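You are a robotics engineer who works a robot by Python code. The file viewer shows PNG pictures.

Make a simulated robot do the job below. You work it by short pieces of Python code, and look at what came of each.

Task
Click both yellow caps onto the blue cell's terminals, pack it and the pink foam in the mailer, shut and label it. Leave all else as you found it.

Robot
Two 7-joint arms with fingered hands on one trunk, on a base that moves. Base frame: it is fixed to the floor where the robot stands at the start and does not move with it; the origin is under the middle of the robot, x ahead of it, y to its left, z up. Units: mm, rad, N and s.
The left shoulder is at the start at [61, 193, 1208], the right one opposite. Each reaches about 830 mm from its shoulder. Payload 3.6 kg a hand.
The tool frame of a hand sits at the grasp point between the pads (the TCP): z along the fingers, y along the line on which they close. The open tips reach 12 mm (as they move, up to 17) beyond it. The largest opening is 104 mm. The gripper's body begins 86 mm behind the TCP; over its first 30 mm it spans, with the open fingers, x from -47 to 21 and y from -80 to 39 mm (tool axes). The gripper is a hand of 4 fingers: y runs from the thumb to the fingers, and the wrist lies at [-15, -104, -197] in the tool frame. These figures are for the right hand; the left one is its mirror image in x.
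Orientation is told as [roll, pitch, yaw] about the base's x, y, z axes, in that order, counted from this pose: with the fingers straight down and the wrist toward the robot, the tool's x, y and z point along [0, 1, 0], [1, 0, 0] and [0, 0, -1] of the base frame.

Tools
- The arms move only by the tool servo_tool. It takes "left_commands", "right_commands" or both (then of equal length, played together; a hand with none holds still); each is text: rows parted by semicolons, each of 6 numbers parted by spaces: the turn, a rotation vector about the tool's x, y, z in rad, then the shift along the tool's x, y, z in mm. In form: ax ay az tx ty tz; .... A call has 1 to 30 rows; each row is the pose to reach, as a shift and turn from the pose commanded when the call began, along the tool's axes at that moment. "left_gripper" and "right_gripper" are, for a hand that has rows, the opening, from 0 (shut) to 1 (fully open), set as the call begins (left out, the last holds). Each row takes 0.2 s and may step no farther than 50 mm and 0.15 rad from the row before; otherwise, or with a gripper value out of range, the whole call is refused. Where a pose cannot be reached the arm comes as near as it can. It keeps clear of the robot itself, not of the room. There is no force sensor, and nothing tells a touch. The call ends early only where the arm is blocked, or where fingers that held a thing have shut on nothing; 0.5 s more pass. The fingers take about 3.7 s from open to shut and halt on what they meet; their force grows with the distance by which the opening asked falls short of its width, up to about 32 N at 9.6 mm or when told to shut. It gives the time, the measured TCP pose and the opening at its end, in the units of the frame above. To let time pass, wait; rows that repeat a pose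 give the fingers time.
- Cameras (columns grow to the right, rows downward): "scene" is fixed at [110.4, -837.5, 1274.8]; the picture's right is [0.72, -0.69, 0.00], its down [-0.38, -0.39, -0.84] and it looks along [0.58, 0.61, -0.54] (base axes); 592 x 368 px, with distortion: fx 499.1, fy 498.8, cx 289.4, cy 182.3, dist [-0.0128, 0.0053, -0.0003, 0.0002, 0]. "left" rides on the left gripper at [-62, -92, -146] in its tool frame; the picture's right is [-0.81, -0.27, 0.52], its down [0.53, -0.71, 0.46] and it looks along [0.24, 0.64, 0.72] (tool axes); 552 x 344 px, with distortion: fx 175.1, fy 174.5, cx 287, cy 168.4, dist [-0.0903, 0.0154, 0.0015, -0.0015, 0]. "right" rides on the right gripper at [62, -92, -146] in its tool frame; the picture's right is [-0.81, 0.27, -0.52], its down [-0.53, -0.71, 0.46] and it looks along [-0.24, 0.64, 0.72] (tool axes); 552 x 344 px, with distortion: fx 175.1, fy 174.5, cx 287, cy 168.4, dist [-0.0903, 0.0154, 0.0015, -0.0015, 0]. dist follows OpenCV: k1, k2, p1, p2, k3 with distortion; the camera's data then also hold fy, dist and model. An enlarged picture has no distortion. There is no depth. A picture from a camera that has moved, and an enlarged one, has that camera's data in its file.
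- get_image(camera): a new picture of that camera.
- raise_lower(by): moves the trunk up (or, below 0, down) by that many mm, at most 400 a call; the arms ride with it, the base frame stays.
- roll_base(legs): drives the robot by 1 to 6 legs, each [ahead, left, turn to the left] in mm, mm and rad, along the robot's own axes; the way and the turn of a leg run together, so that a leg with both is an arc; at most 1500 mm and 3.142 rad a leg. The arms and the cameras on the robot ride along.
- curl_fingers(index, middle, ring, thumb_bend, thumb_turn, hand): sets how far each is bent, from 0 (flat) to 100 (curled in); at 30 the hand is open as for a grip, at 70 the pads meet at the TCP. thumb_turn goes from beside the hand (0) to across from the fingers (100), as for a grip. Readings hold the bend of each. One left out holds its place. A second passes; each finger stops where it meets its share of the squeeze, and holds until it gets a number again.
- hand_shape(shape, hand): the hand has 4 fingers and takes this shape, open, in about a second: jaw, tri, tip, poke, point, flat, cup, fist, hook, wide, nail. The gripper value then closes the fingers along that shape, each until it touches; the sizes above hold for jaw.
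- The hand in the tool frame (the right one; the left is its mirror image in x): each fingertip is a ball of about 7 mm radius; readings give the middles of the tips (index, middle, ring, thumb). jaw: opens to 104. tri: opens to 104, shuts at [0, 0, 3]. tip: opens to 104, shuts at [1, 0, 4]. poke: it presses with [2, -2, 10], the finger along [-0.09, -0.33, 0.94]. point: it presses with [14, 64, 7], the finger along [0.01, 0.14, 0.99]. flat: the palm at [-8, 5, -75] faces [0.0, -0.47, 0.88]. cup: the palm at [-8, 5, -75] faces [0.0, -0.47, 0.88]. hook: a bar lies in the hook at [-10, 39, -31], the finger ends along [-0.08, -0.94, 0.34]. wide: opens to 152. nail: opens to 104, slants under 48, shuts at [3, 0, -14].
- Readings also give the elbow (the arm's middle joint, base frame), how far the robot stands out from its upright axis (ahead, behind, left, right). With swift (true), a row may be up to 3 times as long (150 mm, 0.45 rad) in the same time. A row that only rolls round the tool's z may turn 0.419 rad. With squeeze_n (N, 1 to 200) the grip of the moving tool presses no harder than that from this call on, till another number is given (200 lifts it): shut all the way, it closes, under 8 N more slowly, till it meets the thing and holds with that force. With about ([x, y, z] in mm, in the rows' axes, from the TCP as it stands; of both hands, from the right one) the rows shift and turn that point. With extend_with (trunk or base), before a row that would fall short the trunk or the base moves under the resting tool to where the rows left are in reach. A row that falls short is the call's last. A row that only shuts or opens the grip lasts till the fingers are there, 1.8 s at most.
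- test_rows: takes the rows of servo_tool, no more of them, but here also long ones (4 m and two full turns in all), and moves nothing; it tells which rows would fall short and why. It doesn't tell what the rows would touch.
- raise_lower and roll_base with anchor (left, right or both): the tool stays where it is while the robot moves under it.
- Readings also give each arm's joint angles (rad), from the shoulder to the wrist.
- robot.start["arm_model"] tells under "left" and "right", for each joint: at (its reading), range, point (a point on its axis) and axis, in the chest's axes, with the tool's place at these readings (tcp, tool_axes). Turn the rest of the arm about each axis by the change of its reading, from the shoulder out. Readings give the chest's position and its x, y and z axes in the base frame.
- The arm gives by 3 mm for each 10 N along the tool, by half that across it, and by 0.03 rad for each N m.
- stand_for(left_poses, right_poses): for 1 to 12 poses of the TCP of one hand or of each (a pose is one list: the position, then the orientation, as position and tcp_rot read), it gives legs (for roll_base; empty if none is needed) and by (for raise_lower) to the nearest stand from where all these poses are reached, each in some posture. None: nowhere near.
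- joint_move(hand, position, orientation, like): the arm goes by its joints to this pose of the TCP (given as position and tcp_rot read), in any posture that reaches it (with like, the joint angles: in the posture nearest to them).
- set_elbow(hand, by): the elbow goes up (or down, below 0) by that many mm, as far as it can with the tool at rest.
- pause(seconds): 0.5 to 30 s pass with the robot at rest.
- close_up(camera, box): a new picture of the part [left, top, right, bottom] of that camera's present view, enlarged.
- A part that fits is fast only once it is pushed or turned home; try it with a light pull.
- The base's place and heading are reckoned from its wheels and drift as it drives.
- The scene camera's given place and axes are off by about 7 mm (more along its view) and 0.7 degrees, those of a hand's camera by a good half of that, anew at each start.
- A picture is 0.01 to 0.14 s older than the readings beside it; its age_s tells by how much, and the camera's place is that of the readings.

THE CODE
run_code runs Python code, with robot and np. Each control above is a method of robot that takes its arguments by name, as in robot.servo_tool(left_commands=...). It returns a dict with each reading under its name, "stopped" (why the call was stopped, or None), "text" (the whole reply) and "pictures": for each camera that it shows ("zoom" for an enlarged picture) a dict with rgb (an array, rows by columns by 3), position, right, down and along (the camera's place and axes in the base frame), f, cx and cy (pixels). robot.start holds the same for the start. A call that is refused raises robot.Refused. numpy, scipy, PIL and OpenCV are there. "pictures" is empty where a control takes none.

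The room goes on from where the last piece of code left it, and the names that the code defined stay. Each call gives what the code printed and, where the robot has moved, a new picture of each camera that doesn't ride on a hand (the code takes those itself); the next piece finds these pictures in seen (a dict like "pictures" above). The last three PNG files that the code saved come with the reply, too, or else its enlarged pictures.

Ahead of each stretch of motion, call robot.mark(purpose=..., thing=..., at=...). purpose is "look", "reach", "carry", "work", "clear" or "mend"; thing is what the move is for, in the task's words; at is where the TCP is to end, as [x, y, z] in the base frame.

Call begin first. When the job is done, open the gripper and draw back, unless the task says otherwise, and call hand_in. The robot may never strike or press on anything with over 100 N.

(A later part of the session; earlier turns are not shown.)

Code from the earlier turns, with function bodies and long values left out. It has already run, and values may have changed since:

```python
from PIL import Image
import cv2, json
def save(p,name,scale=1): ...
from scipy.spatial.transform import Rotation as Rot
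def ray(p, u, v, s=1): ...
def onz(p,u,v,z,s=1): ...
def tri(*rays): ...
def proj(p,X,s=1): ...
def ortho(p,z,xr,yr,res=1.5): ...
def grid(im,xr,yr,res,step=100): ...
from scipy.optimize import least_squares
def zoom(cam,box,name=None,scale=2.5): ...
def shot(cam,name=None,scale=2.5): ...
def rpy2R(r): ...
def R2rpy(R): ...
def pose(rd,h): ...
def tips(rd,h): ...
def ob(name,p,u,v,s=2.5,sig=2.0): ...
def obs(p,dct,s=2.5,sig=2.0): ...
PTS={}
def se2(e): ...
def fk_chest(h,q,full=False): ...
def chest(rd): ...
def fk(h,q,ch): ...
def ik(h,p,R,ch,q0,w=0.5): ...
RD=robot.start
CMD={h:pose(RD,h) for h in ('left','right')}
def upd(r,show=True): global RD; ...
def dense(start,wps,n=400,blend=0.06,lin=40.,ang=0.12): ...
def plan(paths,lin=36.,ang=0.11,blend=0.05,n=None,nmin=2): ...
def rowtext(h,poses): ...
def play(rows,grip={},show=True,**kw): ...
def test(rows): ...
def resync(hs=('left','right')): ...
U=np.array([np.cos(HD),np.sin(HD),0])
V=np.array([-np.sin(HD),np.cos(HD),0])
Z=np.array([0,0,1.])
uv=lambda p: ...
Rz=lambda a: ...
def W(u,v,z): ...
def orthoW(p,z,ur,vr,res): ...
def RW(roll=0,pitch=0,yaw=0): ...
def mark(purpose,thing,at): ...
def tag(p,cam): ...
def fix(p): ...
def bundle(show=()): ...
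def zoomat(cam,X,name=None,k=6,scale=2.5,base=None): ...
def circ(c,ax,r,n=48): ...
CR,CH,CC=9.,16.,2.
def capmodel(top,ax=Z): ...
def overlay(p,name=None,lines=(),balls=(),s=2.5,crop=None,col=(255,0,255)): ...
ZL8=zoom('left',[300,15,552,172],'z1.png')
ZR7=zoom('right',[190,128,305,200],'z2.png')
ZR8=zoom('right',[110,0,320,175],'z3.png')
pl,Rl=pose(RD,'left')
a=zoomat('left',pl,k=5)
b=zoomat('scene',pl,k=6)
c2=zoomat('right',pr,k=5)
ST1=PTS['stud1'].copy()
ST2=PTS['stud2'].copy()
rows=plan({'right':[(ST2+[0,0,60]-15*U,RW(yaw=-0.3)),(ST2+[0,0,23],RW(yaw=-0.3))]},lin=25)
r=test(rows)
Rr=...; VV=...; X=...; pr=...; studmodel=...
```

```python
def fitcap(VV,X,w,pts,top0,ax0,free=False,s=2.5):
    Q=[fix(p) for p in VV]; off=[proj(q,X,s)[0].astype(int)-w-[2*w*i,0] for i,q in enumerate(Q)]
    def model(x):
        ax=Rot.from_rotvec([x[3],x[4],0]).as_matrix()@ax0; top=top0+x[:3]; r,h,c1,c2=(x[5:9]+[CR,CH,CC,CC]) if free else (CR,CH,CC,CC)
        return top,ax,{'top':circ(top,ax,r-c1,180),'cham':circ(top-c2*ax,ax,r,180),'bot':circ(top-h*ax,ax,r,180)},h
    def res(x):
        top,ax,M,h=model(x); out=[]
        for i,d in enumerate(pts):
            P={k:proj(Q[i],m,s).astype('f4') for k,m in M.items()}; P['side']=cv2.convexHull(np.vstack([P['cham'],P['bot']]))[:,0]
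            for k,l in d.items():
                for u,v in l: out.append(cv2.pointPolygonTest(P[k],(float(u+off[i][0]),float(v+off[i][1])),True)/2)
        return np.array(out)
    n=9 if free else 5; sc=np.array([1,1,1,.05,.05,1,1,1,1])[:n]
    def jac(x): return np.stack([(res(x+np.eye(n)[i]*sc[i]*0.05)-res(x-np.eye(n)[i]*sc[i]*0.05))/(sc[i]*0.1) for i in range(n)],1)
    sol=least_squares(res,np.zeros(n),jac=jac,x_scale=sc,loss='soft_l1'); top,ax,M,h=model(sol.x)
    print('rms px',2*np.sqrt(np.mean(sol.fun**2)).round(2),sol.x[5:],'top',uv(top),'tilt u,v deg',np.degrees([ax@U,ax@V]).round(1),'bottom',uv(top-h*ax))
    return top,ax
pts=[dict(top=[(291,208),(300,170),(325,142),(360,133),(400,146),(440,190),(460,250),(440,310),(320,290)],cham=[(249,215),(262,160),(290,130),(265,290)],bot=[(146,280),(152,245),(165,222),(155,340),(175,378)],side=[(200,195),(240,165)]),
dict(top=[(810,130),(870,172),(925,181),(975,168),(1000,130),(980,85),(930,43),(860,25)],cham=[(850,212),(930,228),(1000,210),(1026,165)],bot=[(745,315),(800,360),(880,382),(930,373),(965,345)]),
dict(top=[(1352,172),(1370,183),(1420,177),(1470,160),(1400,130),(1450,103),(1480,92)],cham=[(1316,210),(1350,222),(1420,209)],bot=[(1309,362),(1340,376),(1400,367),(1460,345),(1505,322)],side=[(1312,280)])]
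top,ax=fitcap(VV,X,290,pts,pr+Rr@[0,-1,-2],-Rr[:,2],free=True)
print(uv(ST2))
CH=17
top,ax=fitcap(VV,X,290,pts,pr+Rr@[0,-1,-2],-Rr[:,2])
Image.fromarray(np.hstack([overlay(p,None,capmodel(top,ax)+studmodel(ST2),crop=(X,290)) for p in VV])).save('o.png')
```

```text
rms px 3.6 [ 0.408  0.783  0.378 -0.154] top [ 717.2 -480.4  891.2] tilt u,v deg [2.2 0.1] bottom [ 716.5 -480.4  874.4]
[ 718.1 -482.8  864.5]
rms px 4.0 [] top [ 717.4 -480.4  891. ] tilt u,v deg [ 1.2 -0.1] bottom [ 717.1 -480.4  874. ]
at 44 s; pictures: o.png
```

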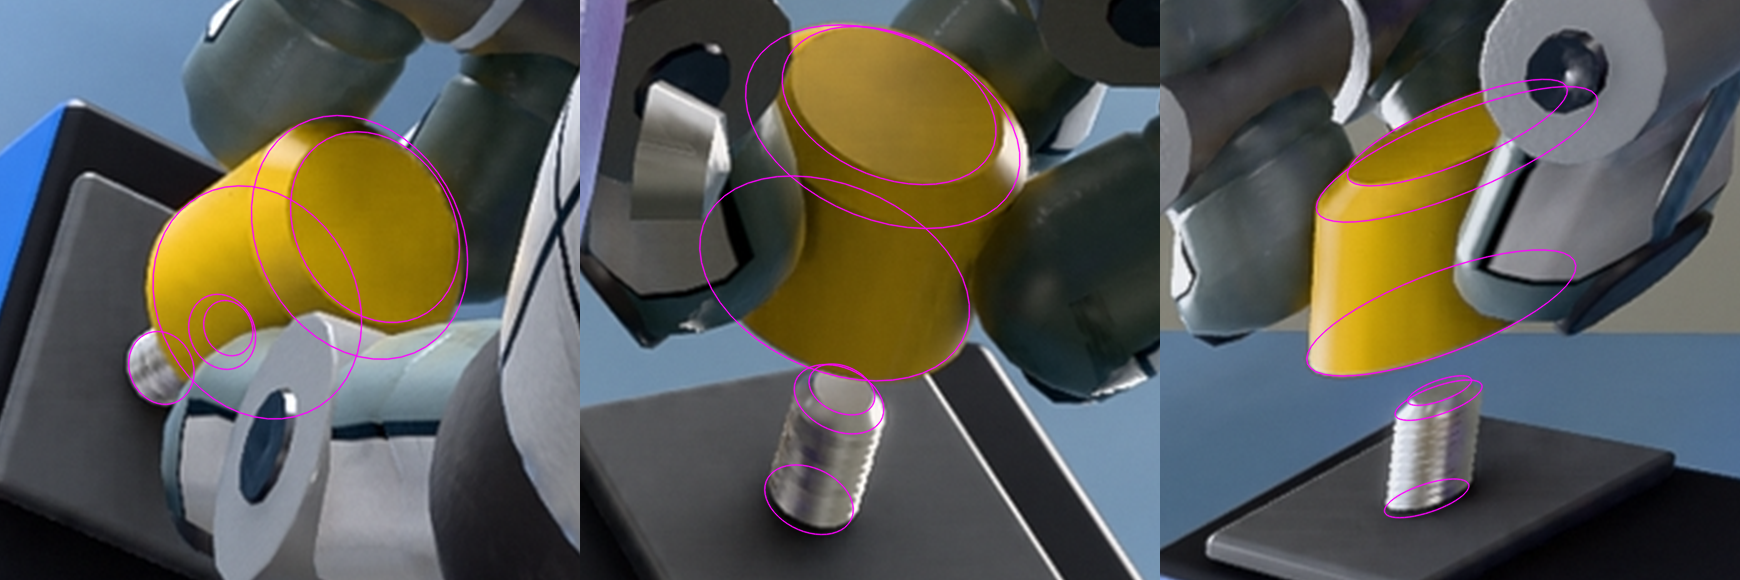

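```python
CR,CH,CC=9.4,17.,2.1
def align_rot(ax,to=Z):
    v=np.cross(ax,to); return Rot.from_rotvec(v/np.linalg.norm(v)*np.arcsin(np.linalg.norm(v))).as_matrix()
def shifted(h,pt,target,dR=np.eye(3)):
    p,R=CMD[h]; return target+dR@(p-pt),dR@R
bot=W(716.8,-480.4,874.2); ax=Z+0.028*U; ax/=np.linalg.norm(ax)
INH=(Rr.T@(bot+CH*ax-pr),Rr.T@ax)
play(plan({'right':[shifted('right',bot,ST2+[0,0,1.5],align_rot(ax))]},n=3))
def capviews(h,st,cams=('right','scene','left'),dz=5):
    global VV,X
    p,R=pose(RD,h); X=st+[0,0,dz]; VV=[zoomat(cm,X,k=6) for cm in cams]
    t_,a_=p+R@INH[0],R@INH[1]; print('predicted bottom - stud',uv(t_-CH*a_-st))
    Image.fromarray(np.hstack([overlay(q,None,capmodel(t_,a_)+studmodel(st),crop=(X,290)) for q in VV])).save('o.png')
capviews('right',ST2)
```

```text
left [ 506.5 -392.8  910.1] [ 0.    -0.201 -0.392] gap 7.8 err [ 0.2 -0.1 -0.1] [0. 0. 0.] q [ 0.83  0.72 -0.81  2.39  0.09 -1.58  1.03]
right [ 486.3 -719.   879.8] [ 0.007 -0.026 -0.678] gap 9.5 err [-0.1 -0.8  0.4] [-0.001  0.001  0.004] q [ 1.    0.57 -0.66  1.87  0.26 -1.54  0.95]
t 45.2 chest [92.4, -349.5, 1217.4]
predicted bottom - stud [-0.2 -1.6  1.8]
at 45 s; pictures: scene, o.png
```

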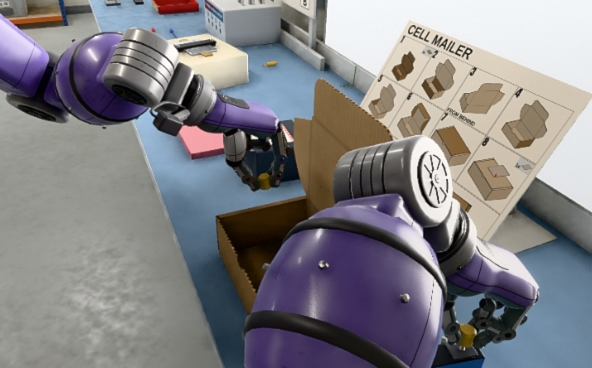

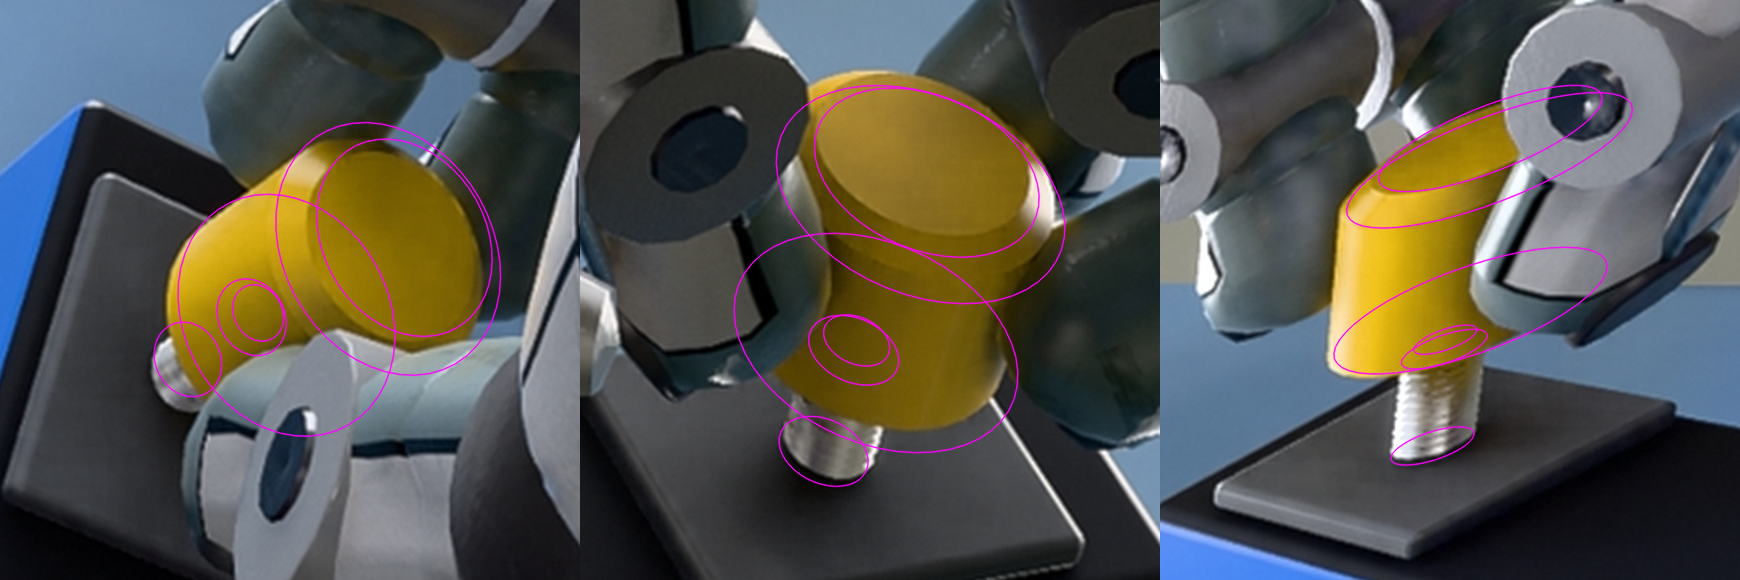

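```python
def line(h,d,n,R=None,p0=None):
    p=CMD[h][0] if p0 is None else p0
    return [(p+np.array(d,float)*(i+1)/n,CMD[h][1] if R is None else R) for i in range(n)]
HOV=CMD['right']
mark('work','click the yellow cap onto the far terminal',HOV[0]-[0,0,17])
play({'right':line('right',[0,0,-8],3)})
capviews('right',ST2)
```

```text
left [ 506.5 -392.9  910.1] [ 0.    -0.201 -0.392] gap 7.8 err [ 0.2 -0.2 -0.1] [0. 0. 0.] q [ 0.83  0.72 -0.81  2.39  0.09 -1.58  1.03]
right [ 486.3 -717.7  871.2] [ 0.007 -0.027 -0.679] gap 9.5 err [-0.1  0.5 -0.2] [-0.001  0.001  0.003] q [ 0.99  0.57 -0.67  1.86  0.25 -1.52  0.95]
t 46.0 chest [92.3, -349.6, 1217.4]
predicted bottom - stud [-0.7 -0.4 -6.8]
at 46 s; pictures: scene, o.png
```

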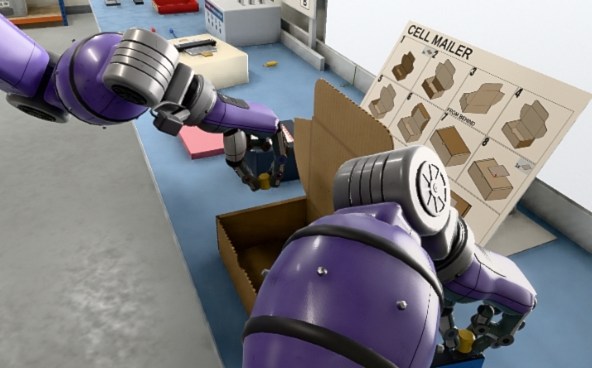

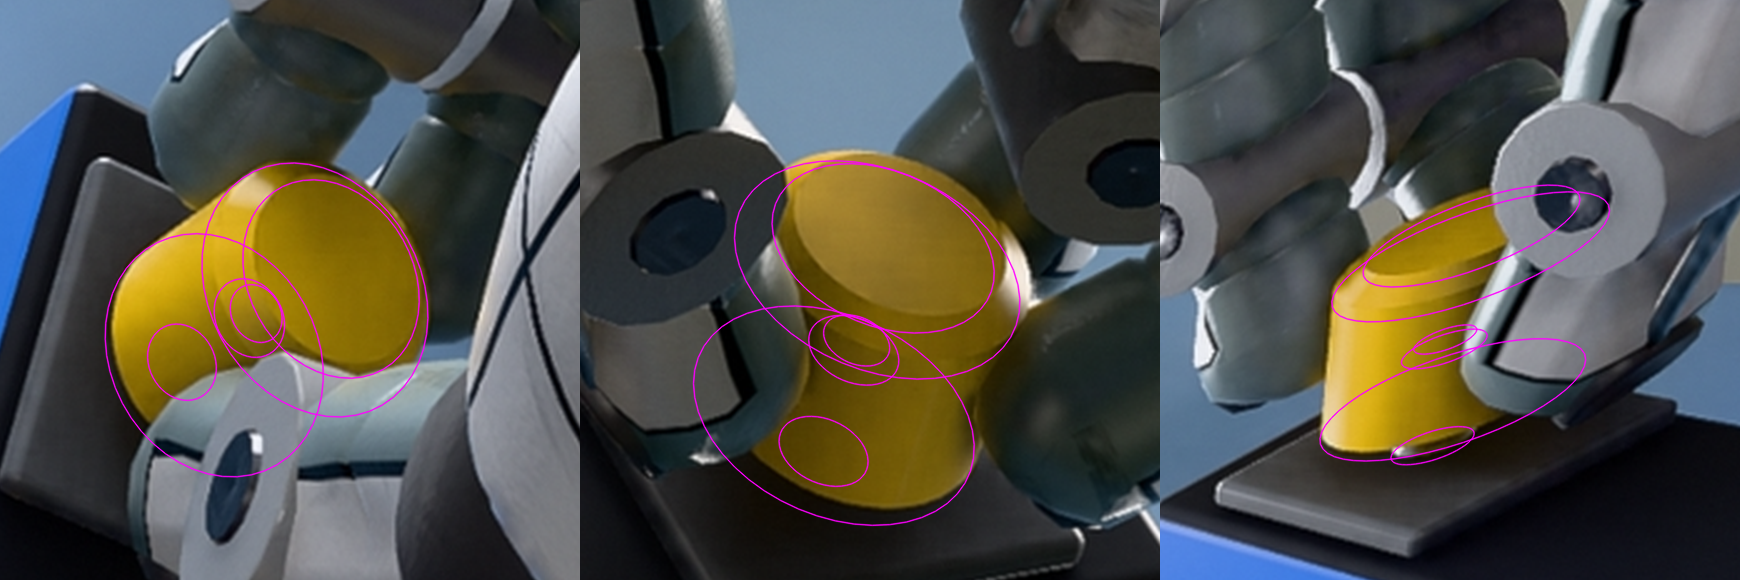

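```python
play({'right':line('right',[0,0,-10],4)})
print(RD['right_fingertips'])
def seatviews(st,cams=('right','scene','left'),dz=0,name='o.png'):
    global VV,X
    X=st+[0,0,dz]; VV=[zoomat(cm,X,k=6) for cm in cams]
    Image.fromarray(np.hstack([overlay(q,None,capmodel(st+[0,0,CH-11.3]),crop=(X,290)) for q in VV])).save(name)
seatviews(ST2)
```

```text
left [ 506.  -392.5  910.2] [ 0.    -0.201 -0.392] gap 7.8 err [-0.3  0.2  0. ] [0. 0. 0.] q [ 0.83  0.72 -0.81  2.39  0.09 -1.58  1.03]
right [ 486.8 -717.8  867.9] [ 0.009 -0.033 -0.677] gap 10.4 err [0.4 0.4 6.5] [-0.003 -0.005  0.005] q [ 0.98  0.57 -0.67  1.85  0.24 -1.5   0.95]
t 47.2 chest [91.7, -349.1, 1217.6]
[[8.0, 9.3, 3.7], [-8.6, 7.9, 1.7], [-24.7, -3.5, -65.8], [-0.9, -15.5, 2.5]]
at 47 s; pictures: scene, o.png
```

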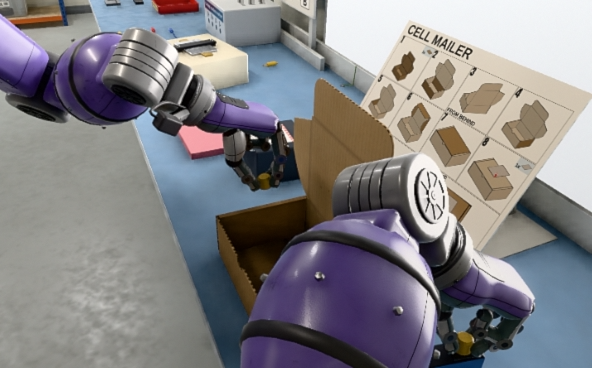

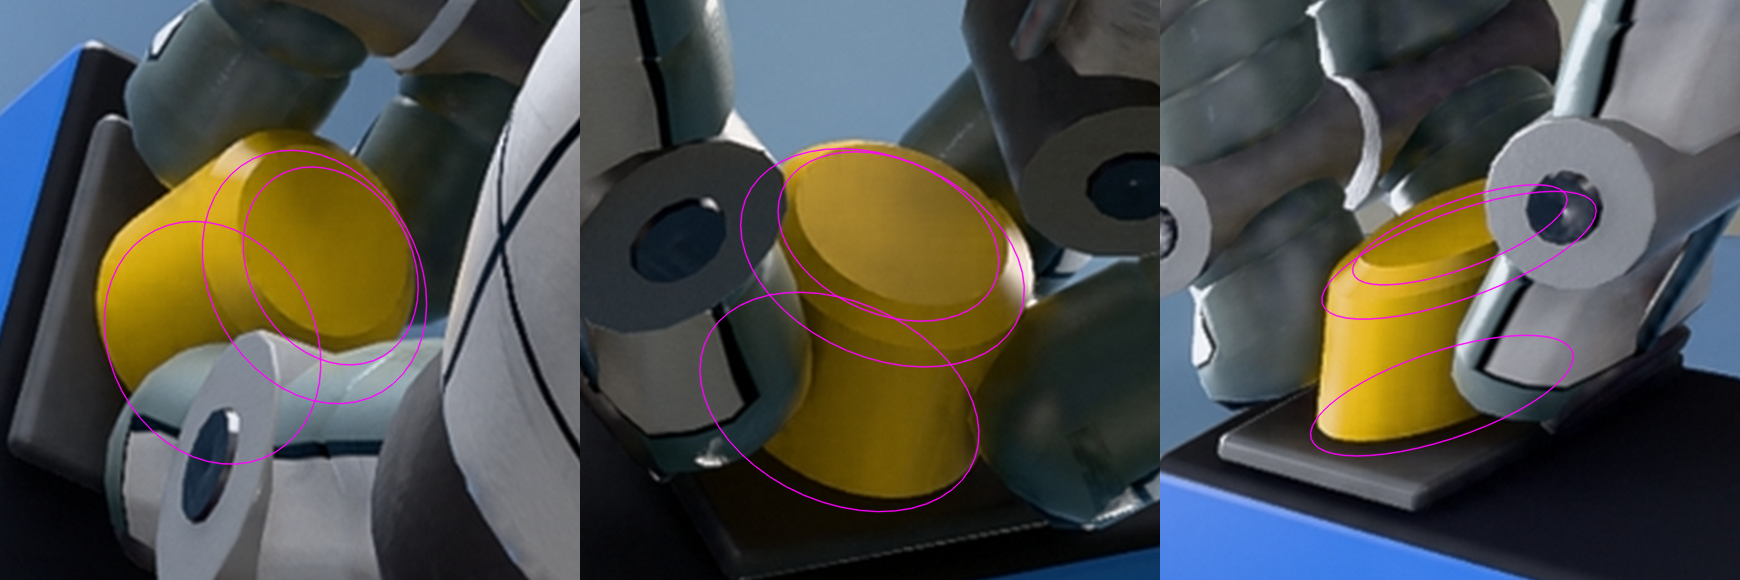

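```python
play({'right':line('right',[0,0,8.7],3)})
print(RD['right_fingertips'])
seatviews(ST2)
```

```text
left [ 506.5 -392.9  910.3] [ 0.    -0.201 -0.392] gap 7.8 err [ 0.2 -0.2  0.1] [0. 0. 0.] q [ 0.83  0.72 -0.81  2.39  0.09 -1.58  1.03]
right [ 485.7 -717.7  870.9] [ 0.006 -0.026 -0.677] gap 10.6 err [-0.7  0.5  0.8] [-0.001  0.002  0.005] q [ 0.98  0.56 -0.66  1.85  0.25 -1.52  0.95]
t 48.2 chest [92.3, -349.5, 1217.4]
[[8.0, 10.4, 2.8], [-8.7, 8.8, 3.8], [-24.7, -3.5, -65.8], [0.1, -15.3, 3.4]]
at 48 s; pictures: scene, o.png
```

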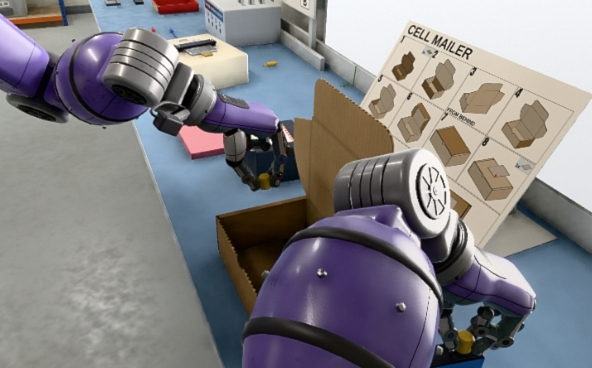

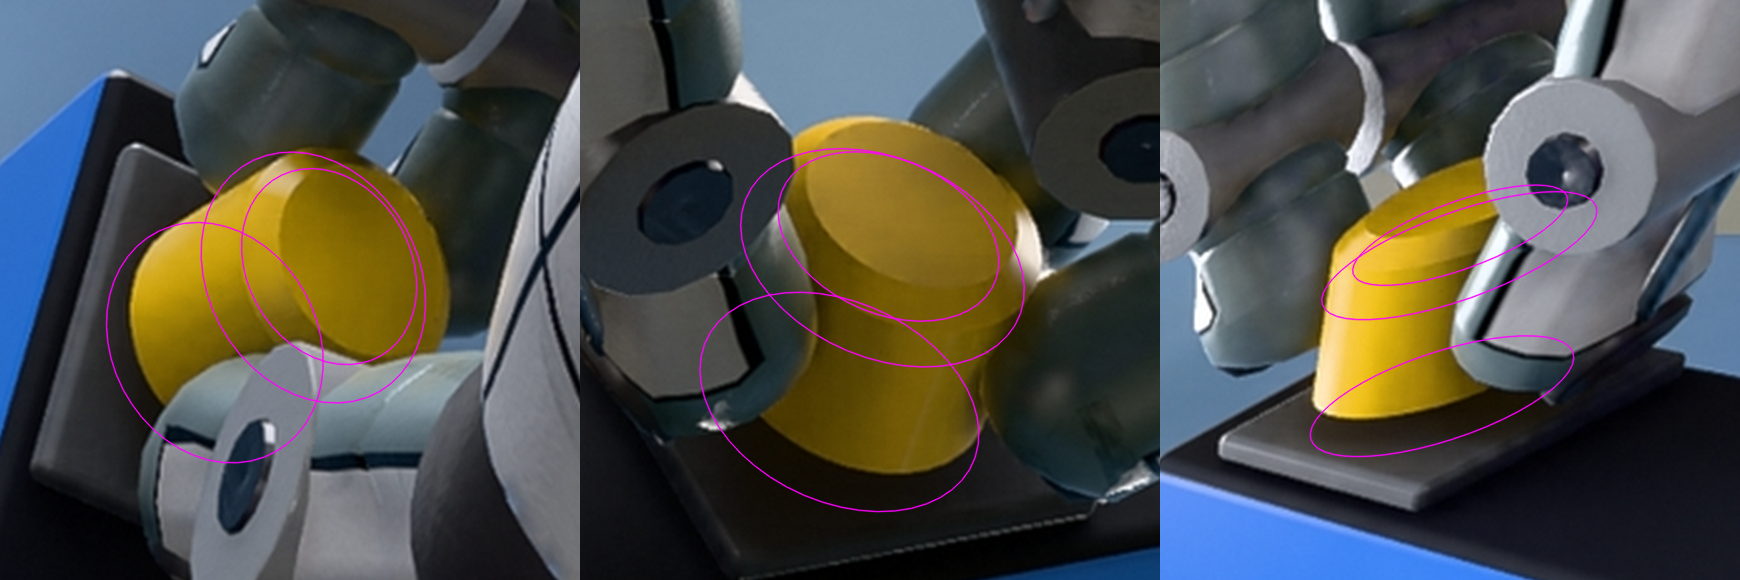

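```python
play({'right':[CMD['right']]},grip={'right':0.2})
print(RD['right_fingertips'])
seatviews(ST2)
```

```text
left [ 506.5 -392.9  910.1] [ 0.001 -0.201 -0.392] gap 7.8 err [ 0.2 -0.2 -0.1] [ 0.001 -0.     0.   ] q [ 0.83  0.72 -0.81  2.39  0.09 -1.58  1.03]
right [ 485.7 -717.8  871. ] [ 0.007 -0.028 -0.676] gap 20.1 err [-0.7  0.4  0.9] [-0.002 -0.     0.006] q [ 0.98  0.56 -0.66  1.85  0.25 -1.52  0.95]
t 49.6 chest [92.3, -349.5, 1217.4]
[[8.4, 16.8, 4.5], [-8.2, 18.2, 4.3], [-24.8, -7.6, -57.6], [-0.1, -18.3, 3.3]]
at 50 s; pictures: scene, o.png
```

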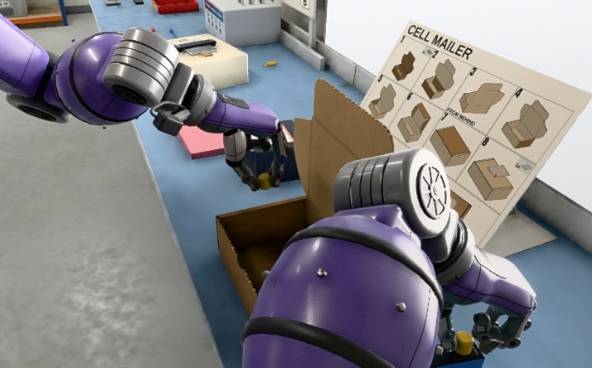

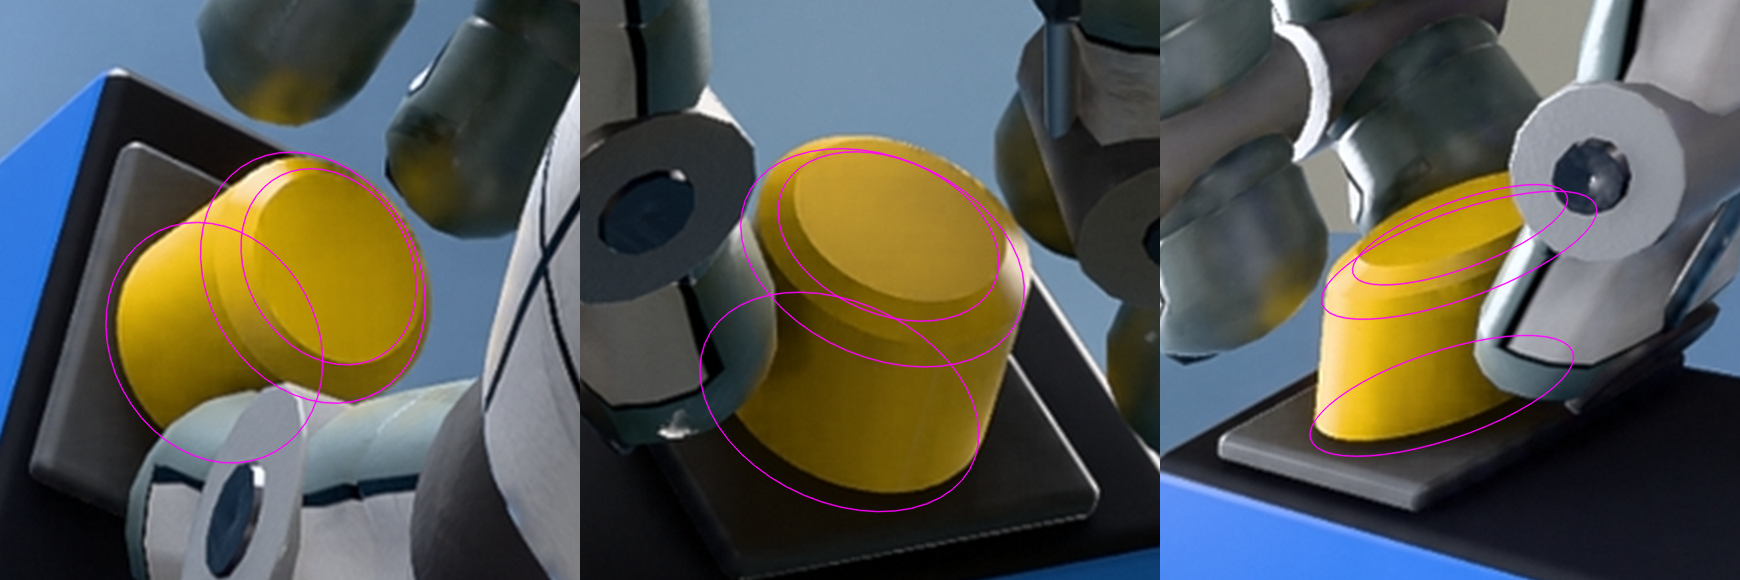

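```python
play({'right':[CMD['right']]},grip={'right':0},squeeze_n=22,show=False)
print(RD['right_position'],RD['right_fingertips'])
NEUT=CMD['right']
play({'right':line('right',[0,0,-10.5],5)})
print(RD['right_fingertips'])
seatviews(ST2)
```

```text
[485.7, -717.4, 871.1] [[9.1, 9.4, 3.1], [-9.3, 6.5, 3.3], [-25.1, -7.2, -59.6], [-0.9, -15.3, 2.3]]
left [ 505.9 -392.6  911. ] [ 0.    -0.201 -0.392] gap 7.4 err [-0.4  0.1  0.8] [0. 0. 0.] q [ 0.83  0.72 -0.81  2.39  0.09 -1.58  1.03]
right [ 486.1 -718.9  867.3] [ 0.011 -0.032 -0.678] gap 5.9 err [-0.3 -0.7  7.7] [-0.001 -0.006  0.004] q [ 0.97  0.56 -0.66  1.85  0.24 -1.5   0.95]
t 52.4 chest [90.0, -348.2, 1217.0]
[[12.6, 5.3, 3.4], [-10.0, 6.1, 3.4], [-24.7, -5.1, -65.4], [-2.1, -14.1, 2.3]]
at 52 s; pictures: scene, o.png
```

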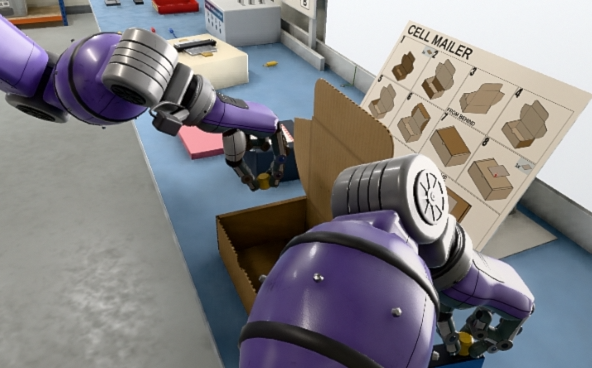

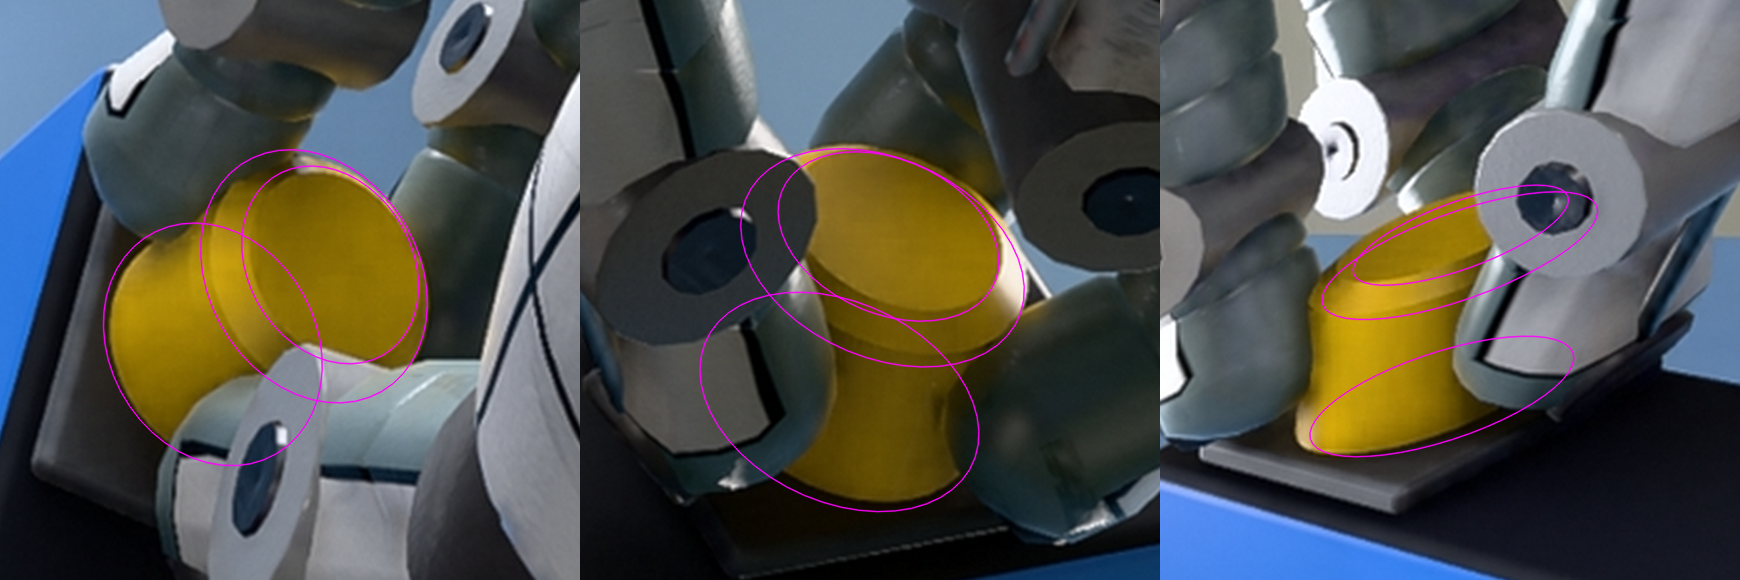

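```python
play({'right':line('right',[0,0,9.5],3)},squeeze_n=12)
print(RD['right_fingertips'])
seatviews(ST2)
```

```text
left [ 506.8 -393.1  909.8] [ 0.001 -0.201 -0.392] gap 7.0 err [ 0.5 -0.4 -0.4] [ 0.001 -0.     0.   ] q [ 0.83  0.72 -0.81  2.39  0.09 -1.58  1.03]
right [ 486.2 -719.6  867.9] [ 0.008 -0.026 -0.677] gap 7.3 err [-0.2 -1.4 -1.2] [0.    0.001 0.005] q [ 0.98  0.56 -0.66  1.85  0.25 -1.52  0.95]
t 54.2 chest [92.1, -349.8, 1216.2]
[[9.4, 9.4, 4.9], [-9.2, 6.8, 2.3], [-24.7, -5.1, -65.4], [-0.3, -15.7, 3.0]]
at 54 s; pictures: scene, o.png
```

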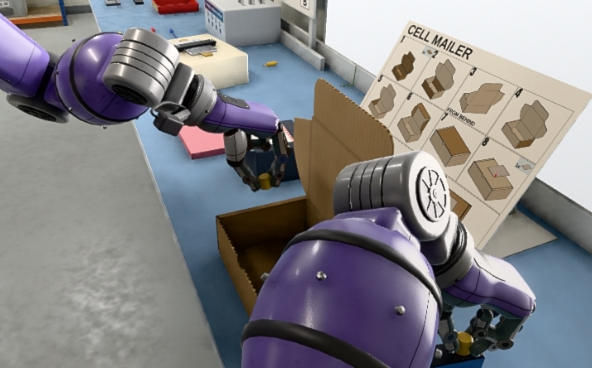

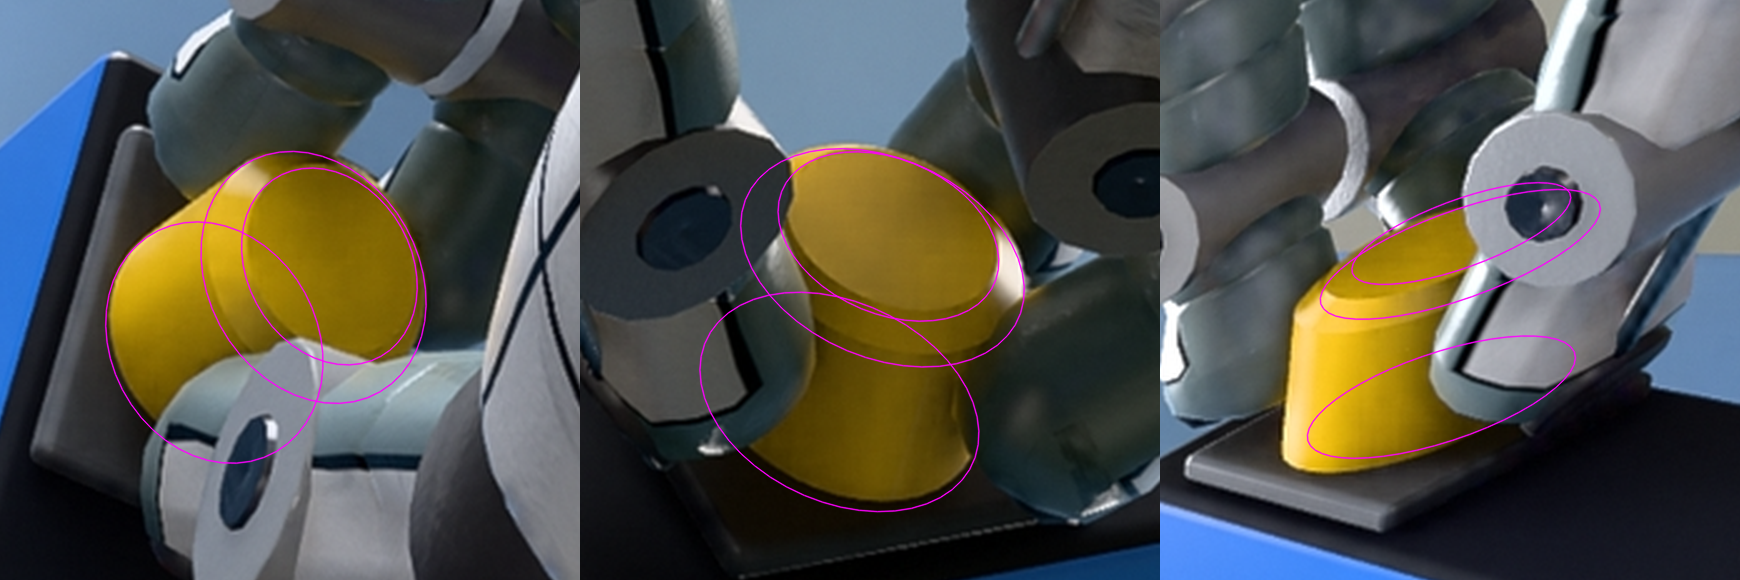

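```python
mark('clear','yellow cap',W(690,-645,885))
play({'right':[(CMD['right'][0]-[0,0,1],CMD['right'][1])]},grip={'right':0.24},show=False)
mark('carry','second yellow cap onto the near terminal',ST1+[0,0,5])
Rp=plan({'right':[(CMD['right'][0]+[0,0,50],CMD['right'][1]),(W(705,-570,915),RW(pitch=-0.1,yaw=0.1)),(W(690,-645,885),RW(pitch=-0.2,yaw=0.45))]},n=14)['right']
YL=-0.195
Lp=plan({'left':[(ST1+[0,0,52]+15*V,RW(yaw=YL)),(ST1+[0,0,21],RW(yaw=YL))]},n=16)['left']
rows={'right':Rp+[Rp[-1]]*8,'left':[CMD['left']]*6+Lp}
r=test(rows)
if 'every row is in reach' in r['text']:
    play(rows)
    INH=(np.array([1,0,-4.]),np.array([0,0,-1.]))
    def studmodel(s): return [circ(s,Z,2.0),circ(s-[0,0,1],Z,3),circ(s-[0,0,11],Z,3)]
    capviews('left',ST1,cams=('left','scene','right'),dz=10)
```

```text
every row is in reach
left fingertips at the last pose, as now bent (base frame): [[402.0, -672.0, 882.0], [412.0, -657.0, 882.0], [409.0, -636.0, 951.0], [386.0, -652.0, 883.0]]
right fingertips at the last pose, as now bent (base frame): [[419.0, -845.0, 886.0], [421.0, -863.0, 886.0], [384.0, -882.0, 939.0], [380.0, -857.0, 879.0]]
left [ 398.4 -658.7  884.7] [-0.002 -0.001 -0.579] gap 9.1 err [-0.8  0.2 -0.8] [-0.002  0.    -0.002] q [ 1.28 -0.06 -1.27  1.66  0.22 -1.67  1.18]
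right [ 400.2 -854.9  885.6] [ 0.    -0.197  0.066] gap 25.0 err [0.4 0.8 0.6] [-0.     0.003 -0.002] q [ 0.7   1.15 -0.4   1.7   1.38 -0.7  -0.3 ]
t 60.9 chest [91.9, -349.6, 1216.0]
predicted bottom - stud [-0.7  0.9  7.2]
at 61 s; pictures: scene, o.png
```

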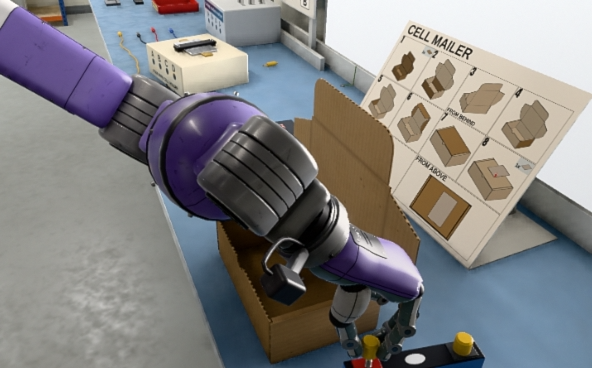

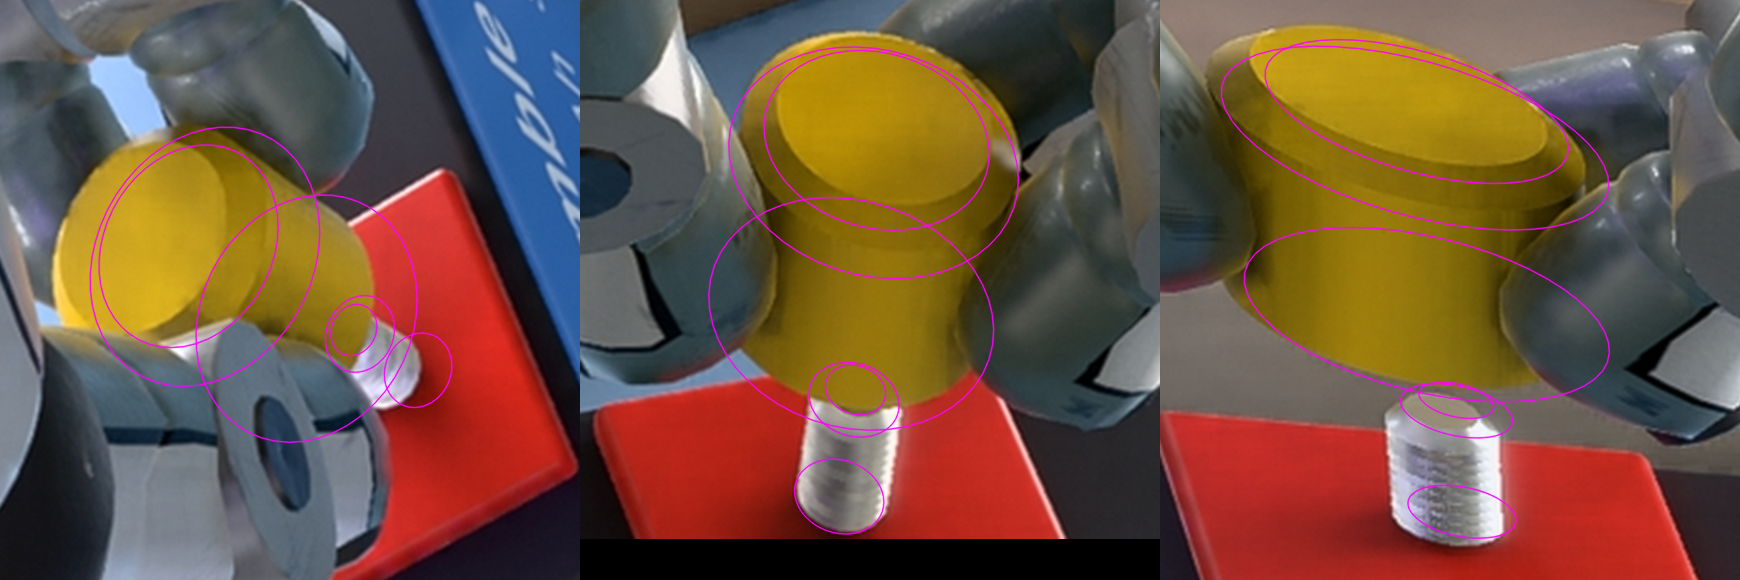

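```python
pts=[dict(top=[(58,260),(75,195),(120,152),(165,139),(205,157),(227,215),(210,280),(165,325)],cham=[(195,126),(245,152),(269,215),(255,285),(53,280)],bot=[(345,222),(372,275),(372,320),(358,362)],side=[(260,158),(310,195)]),
dict(top=[(778,100),(795,160),(850,198),(900,206),(960,188),(992,135),(965,75),(910,42),(860,33),(805,50)],cham=[(740,130),(770,200),(830,238),(900,250),(980,222),(1020,150)],bot=[(745,352),(800,393),(870,411),(930,402),(970,375)]),
dict(top=[(1250,55),(1290,105),(1380,148),(1480,166),(1535,153),(1540,115),(1460,62),(1380,35),(1300,25)],cham=[(1206,68),(1250,133),(1350,185),(1480,209),(1560,198),(1585,165)],bot=[(1232,295),(1290,340),(1370,372),(1470,388),(1535,385)])]
sh=[(-32,2),(2,-2),(-14,7)]
pts=[{k:[(u-s_[0],v-s_[1]) for u,v in l] for k,l in d.items()} for d,s_ in zip(pts,sh)]
pl,Rl=pose(RD,'left')
top,ax=fitcap(VV,X,290,pts,pl+Rl@INH[0],-Rl[:,2],free=True)
CR,CH,CC=9.05,17,2.1
top,ax=fitcap(VV,X,290,pts,pl+Rl@INH[0],-Rl[:,2]); print(uv(ST1),Rl.T@(top-pl))
```

```text
rms px 2.14 [-0.377  0.341 -0.13  -0.054] top [ 615.3 -461.8  890.6] tilt u,v deg [1.1 0.7] bottom [ 615.  -462.   873.3]
rms px 2.52 [] top [ 615.4 -461.8  890.5] tilt u,v deg [1.4 0.9] bottom [ 615.  -462.1  873.5]
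[ 616.1 -462.6  864.5] [ 0.88  -0.042 -5.816]
at 61 s; pictures: none, as the robot has not moved
```

```python
bot=top-CH*ax
INH=(Rl.T@(top-pl),Rl.T@ax)
p1=shifted('left',bot,ST1+[0,0,3],align_rot(ax)); p2=shifted('left',bot,ST1+[0,0,-4.5],align_rot(ax))
play({'left':plan({'left':[p1]},n=2)['left']+line('left',p2[0]-p1[0],3,R=p1[1],p0=p1[0])})
capviews('left',ST1,cams=('left','scene','right'),dz=3)
```

```text
left [ 398.8 -660.5  872.3] [ 0.017 -0.02  -0.577] gap 9.1 err [-0.9 -0.6  0.3] [-0.003  0.002  0.   ] q [ 1.39 -0.04 -1.42  1.63  0.3  -1.61  1.31]
right [ 400.3 -854.9  885.8] [ 0.    -0.197  0.066] gap 25.0 err [0.5 0.8 0.8] [-0.     0.003 -0.002] q [ 0.7   1.15 -0.4   1.7   1.38 -0.7  -0.31]
t 62.4 chest [91.8, -349.5, 1216.6]
predicted bottom - stud [ 0.2 -0.8 -3.4]
at 62 s; pictures: scene, o.png
```

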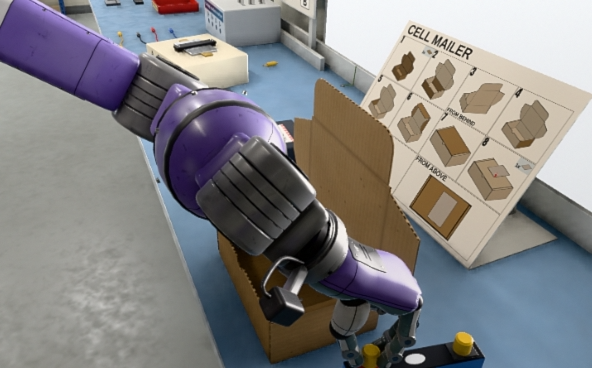

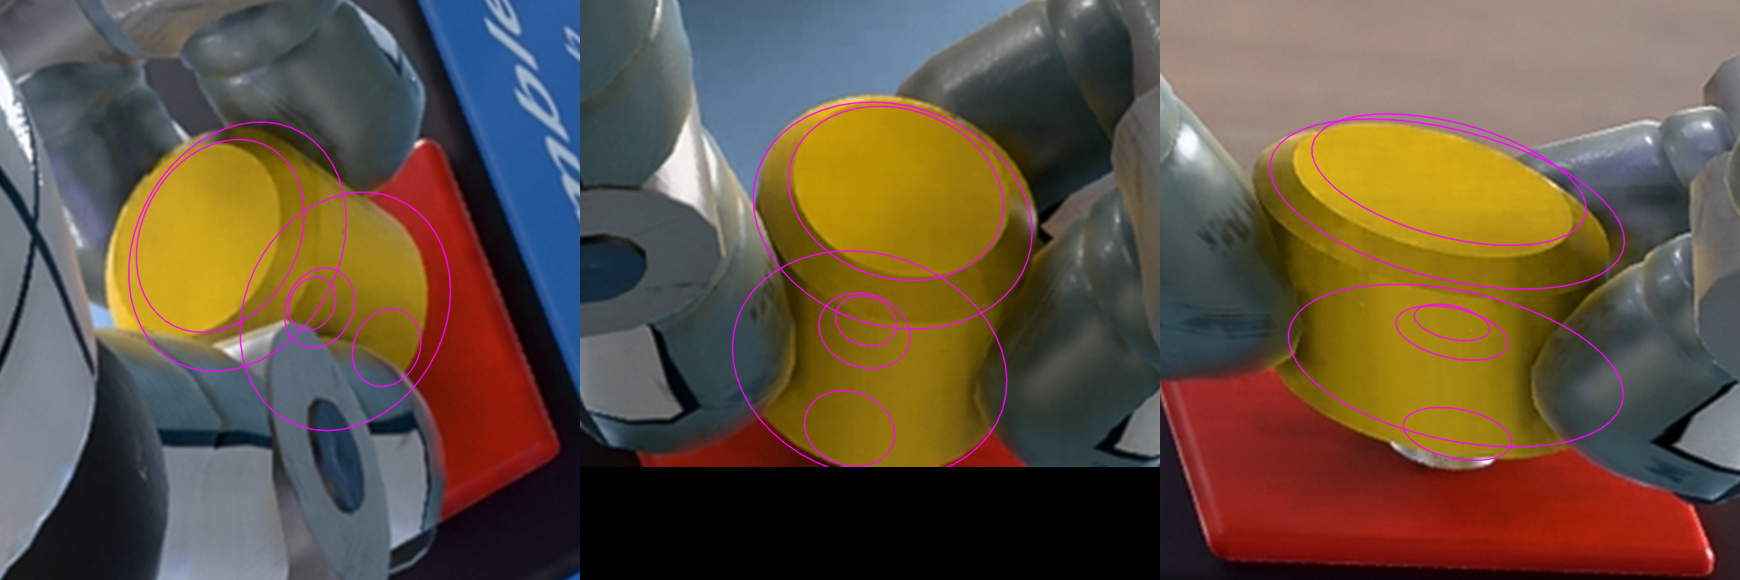

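```python
mark('work','click the second yellow cap onto the near terminal',CMD['left'][0]-[0,0,5])
play({'left':line('left',[0,0,-0.8],1)},grip={'left':0.2})
seatviews(ST1,cams=('left','scene','right'))
```

```text
left [ 398.6 -660.3  871. ] [ 0.015 -0.02  -0.577] gap 21.4 err [-1.1 -0.4 -0.2] [-0.004  0.003  0.   ] q [ 1.4  -0.04 -1.44  1.63  0.31 -1.61  1.33]
right [ 400.3 -855.   885.9] [ 0.    -0.197  0.066] gap 25.0 err [0.5 0.7 0.9] [-0.     0.003 -0.002] q [ 0.7   1.15 -0.4   1.7   1.38 -0.7  -0.3 ]
t 63.8 chest [91.8, -349.5, 1216.5]
at 64 s; pictures: scene, o.png
```

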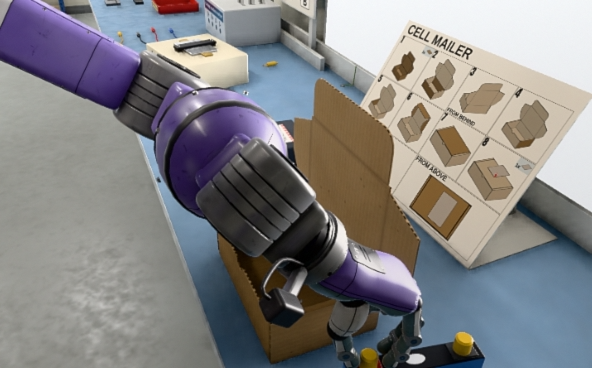

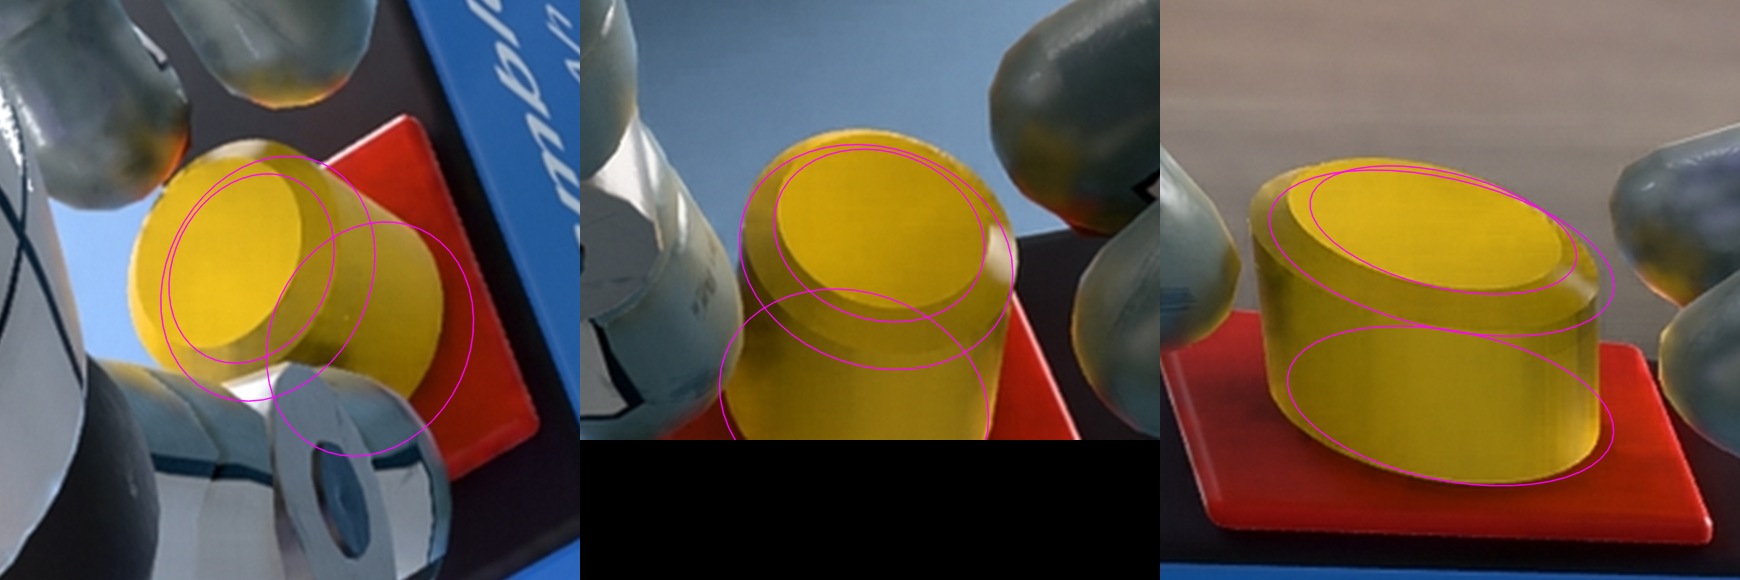

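```python
play({'left':[CMD['left']]},grip={'left':0},squeeze_n=18,show=False)
print(RD['left_position'],RD['left_fingertips'])
play({'left':line('left',[0,0,-9],4)})
print(RD['left_fingertips'])
seatviews(ST1,cams=('left','scene','right'))
```

```text
[398.5, -660.4, 871.1] [[-8.7, 8.8, 4.1], [8.9, 11.4, 4.2], [25.0, -7.5, -61.5], [-0.1, -13.4, 3.1]]
left [ 398.9 -661.7  868.1] [ 0.014 -0.023 -0.578] gap 9.8 err [-0.8 -1.8  5.9] [-0.007  0.002 -0.001] q [ 1.46 -0.03 -1.51  1.62  0.37 -1.57  1.4 ]
right [ 398.7 -854.7  886.2] [-0.002 -0.199  0.066] gap 25.0 err [-1.1  1.   1.2] [-0.002  0.001 -0.002] q [ 0.7   1.15 -0.4   1.7   1.38 -0.7  -0.3 ]
t 66.4 chest [90.7, -349.4, 1218.1]
[[-8.1, 8.6, 3.0], [10.3, 10.2, 3.1], [25.2, -3.7, -65.1], [-0.1, -13.4, 3.1]]
at 66 s; pictures: scene, o.png
```

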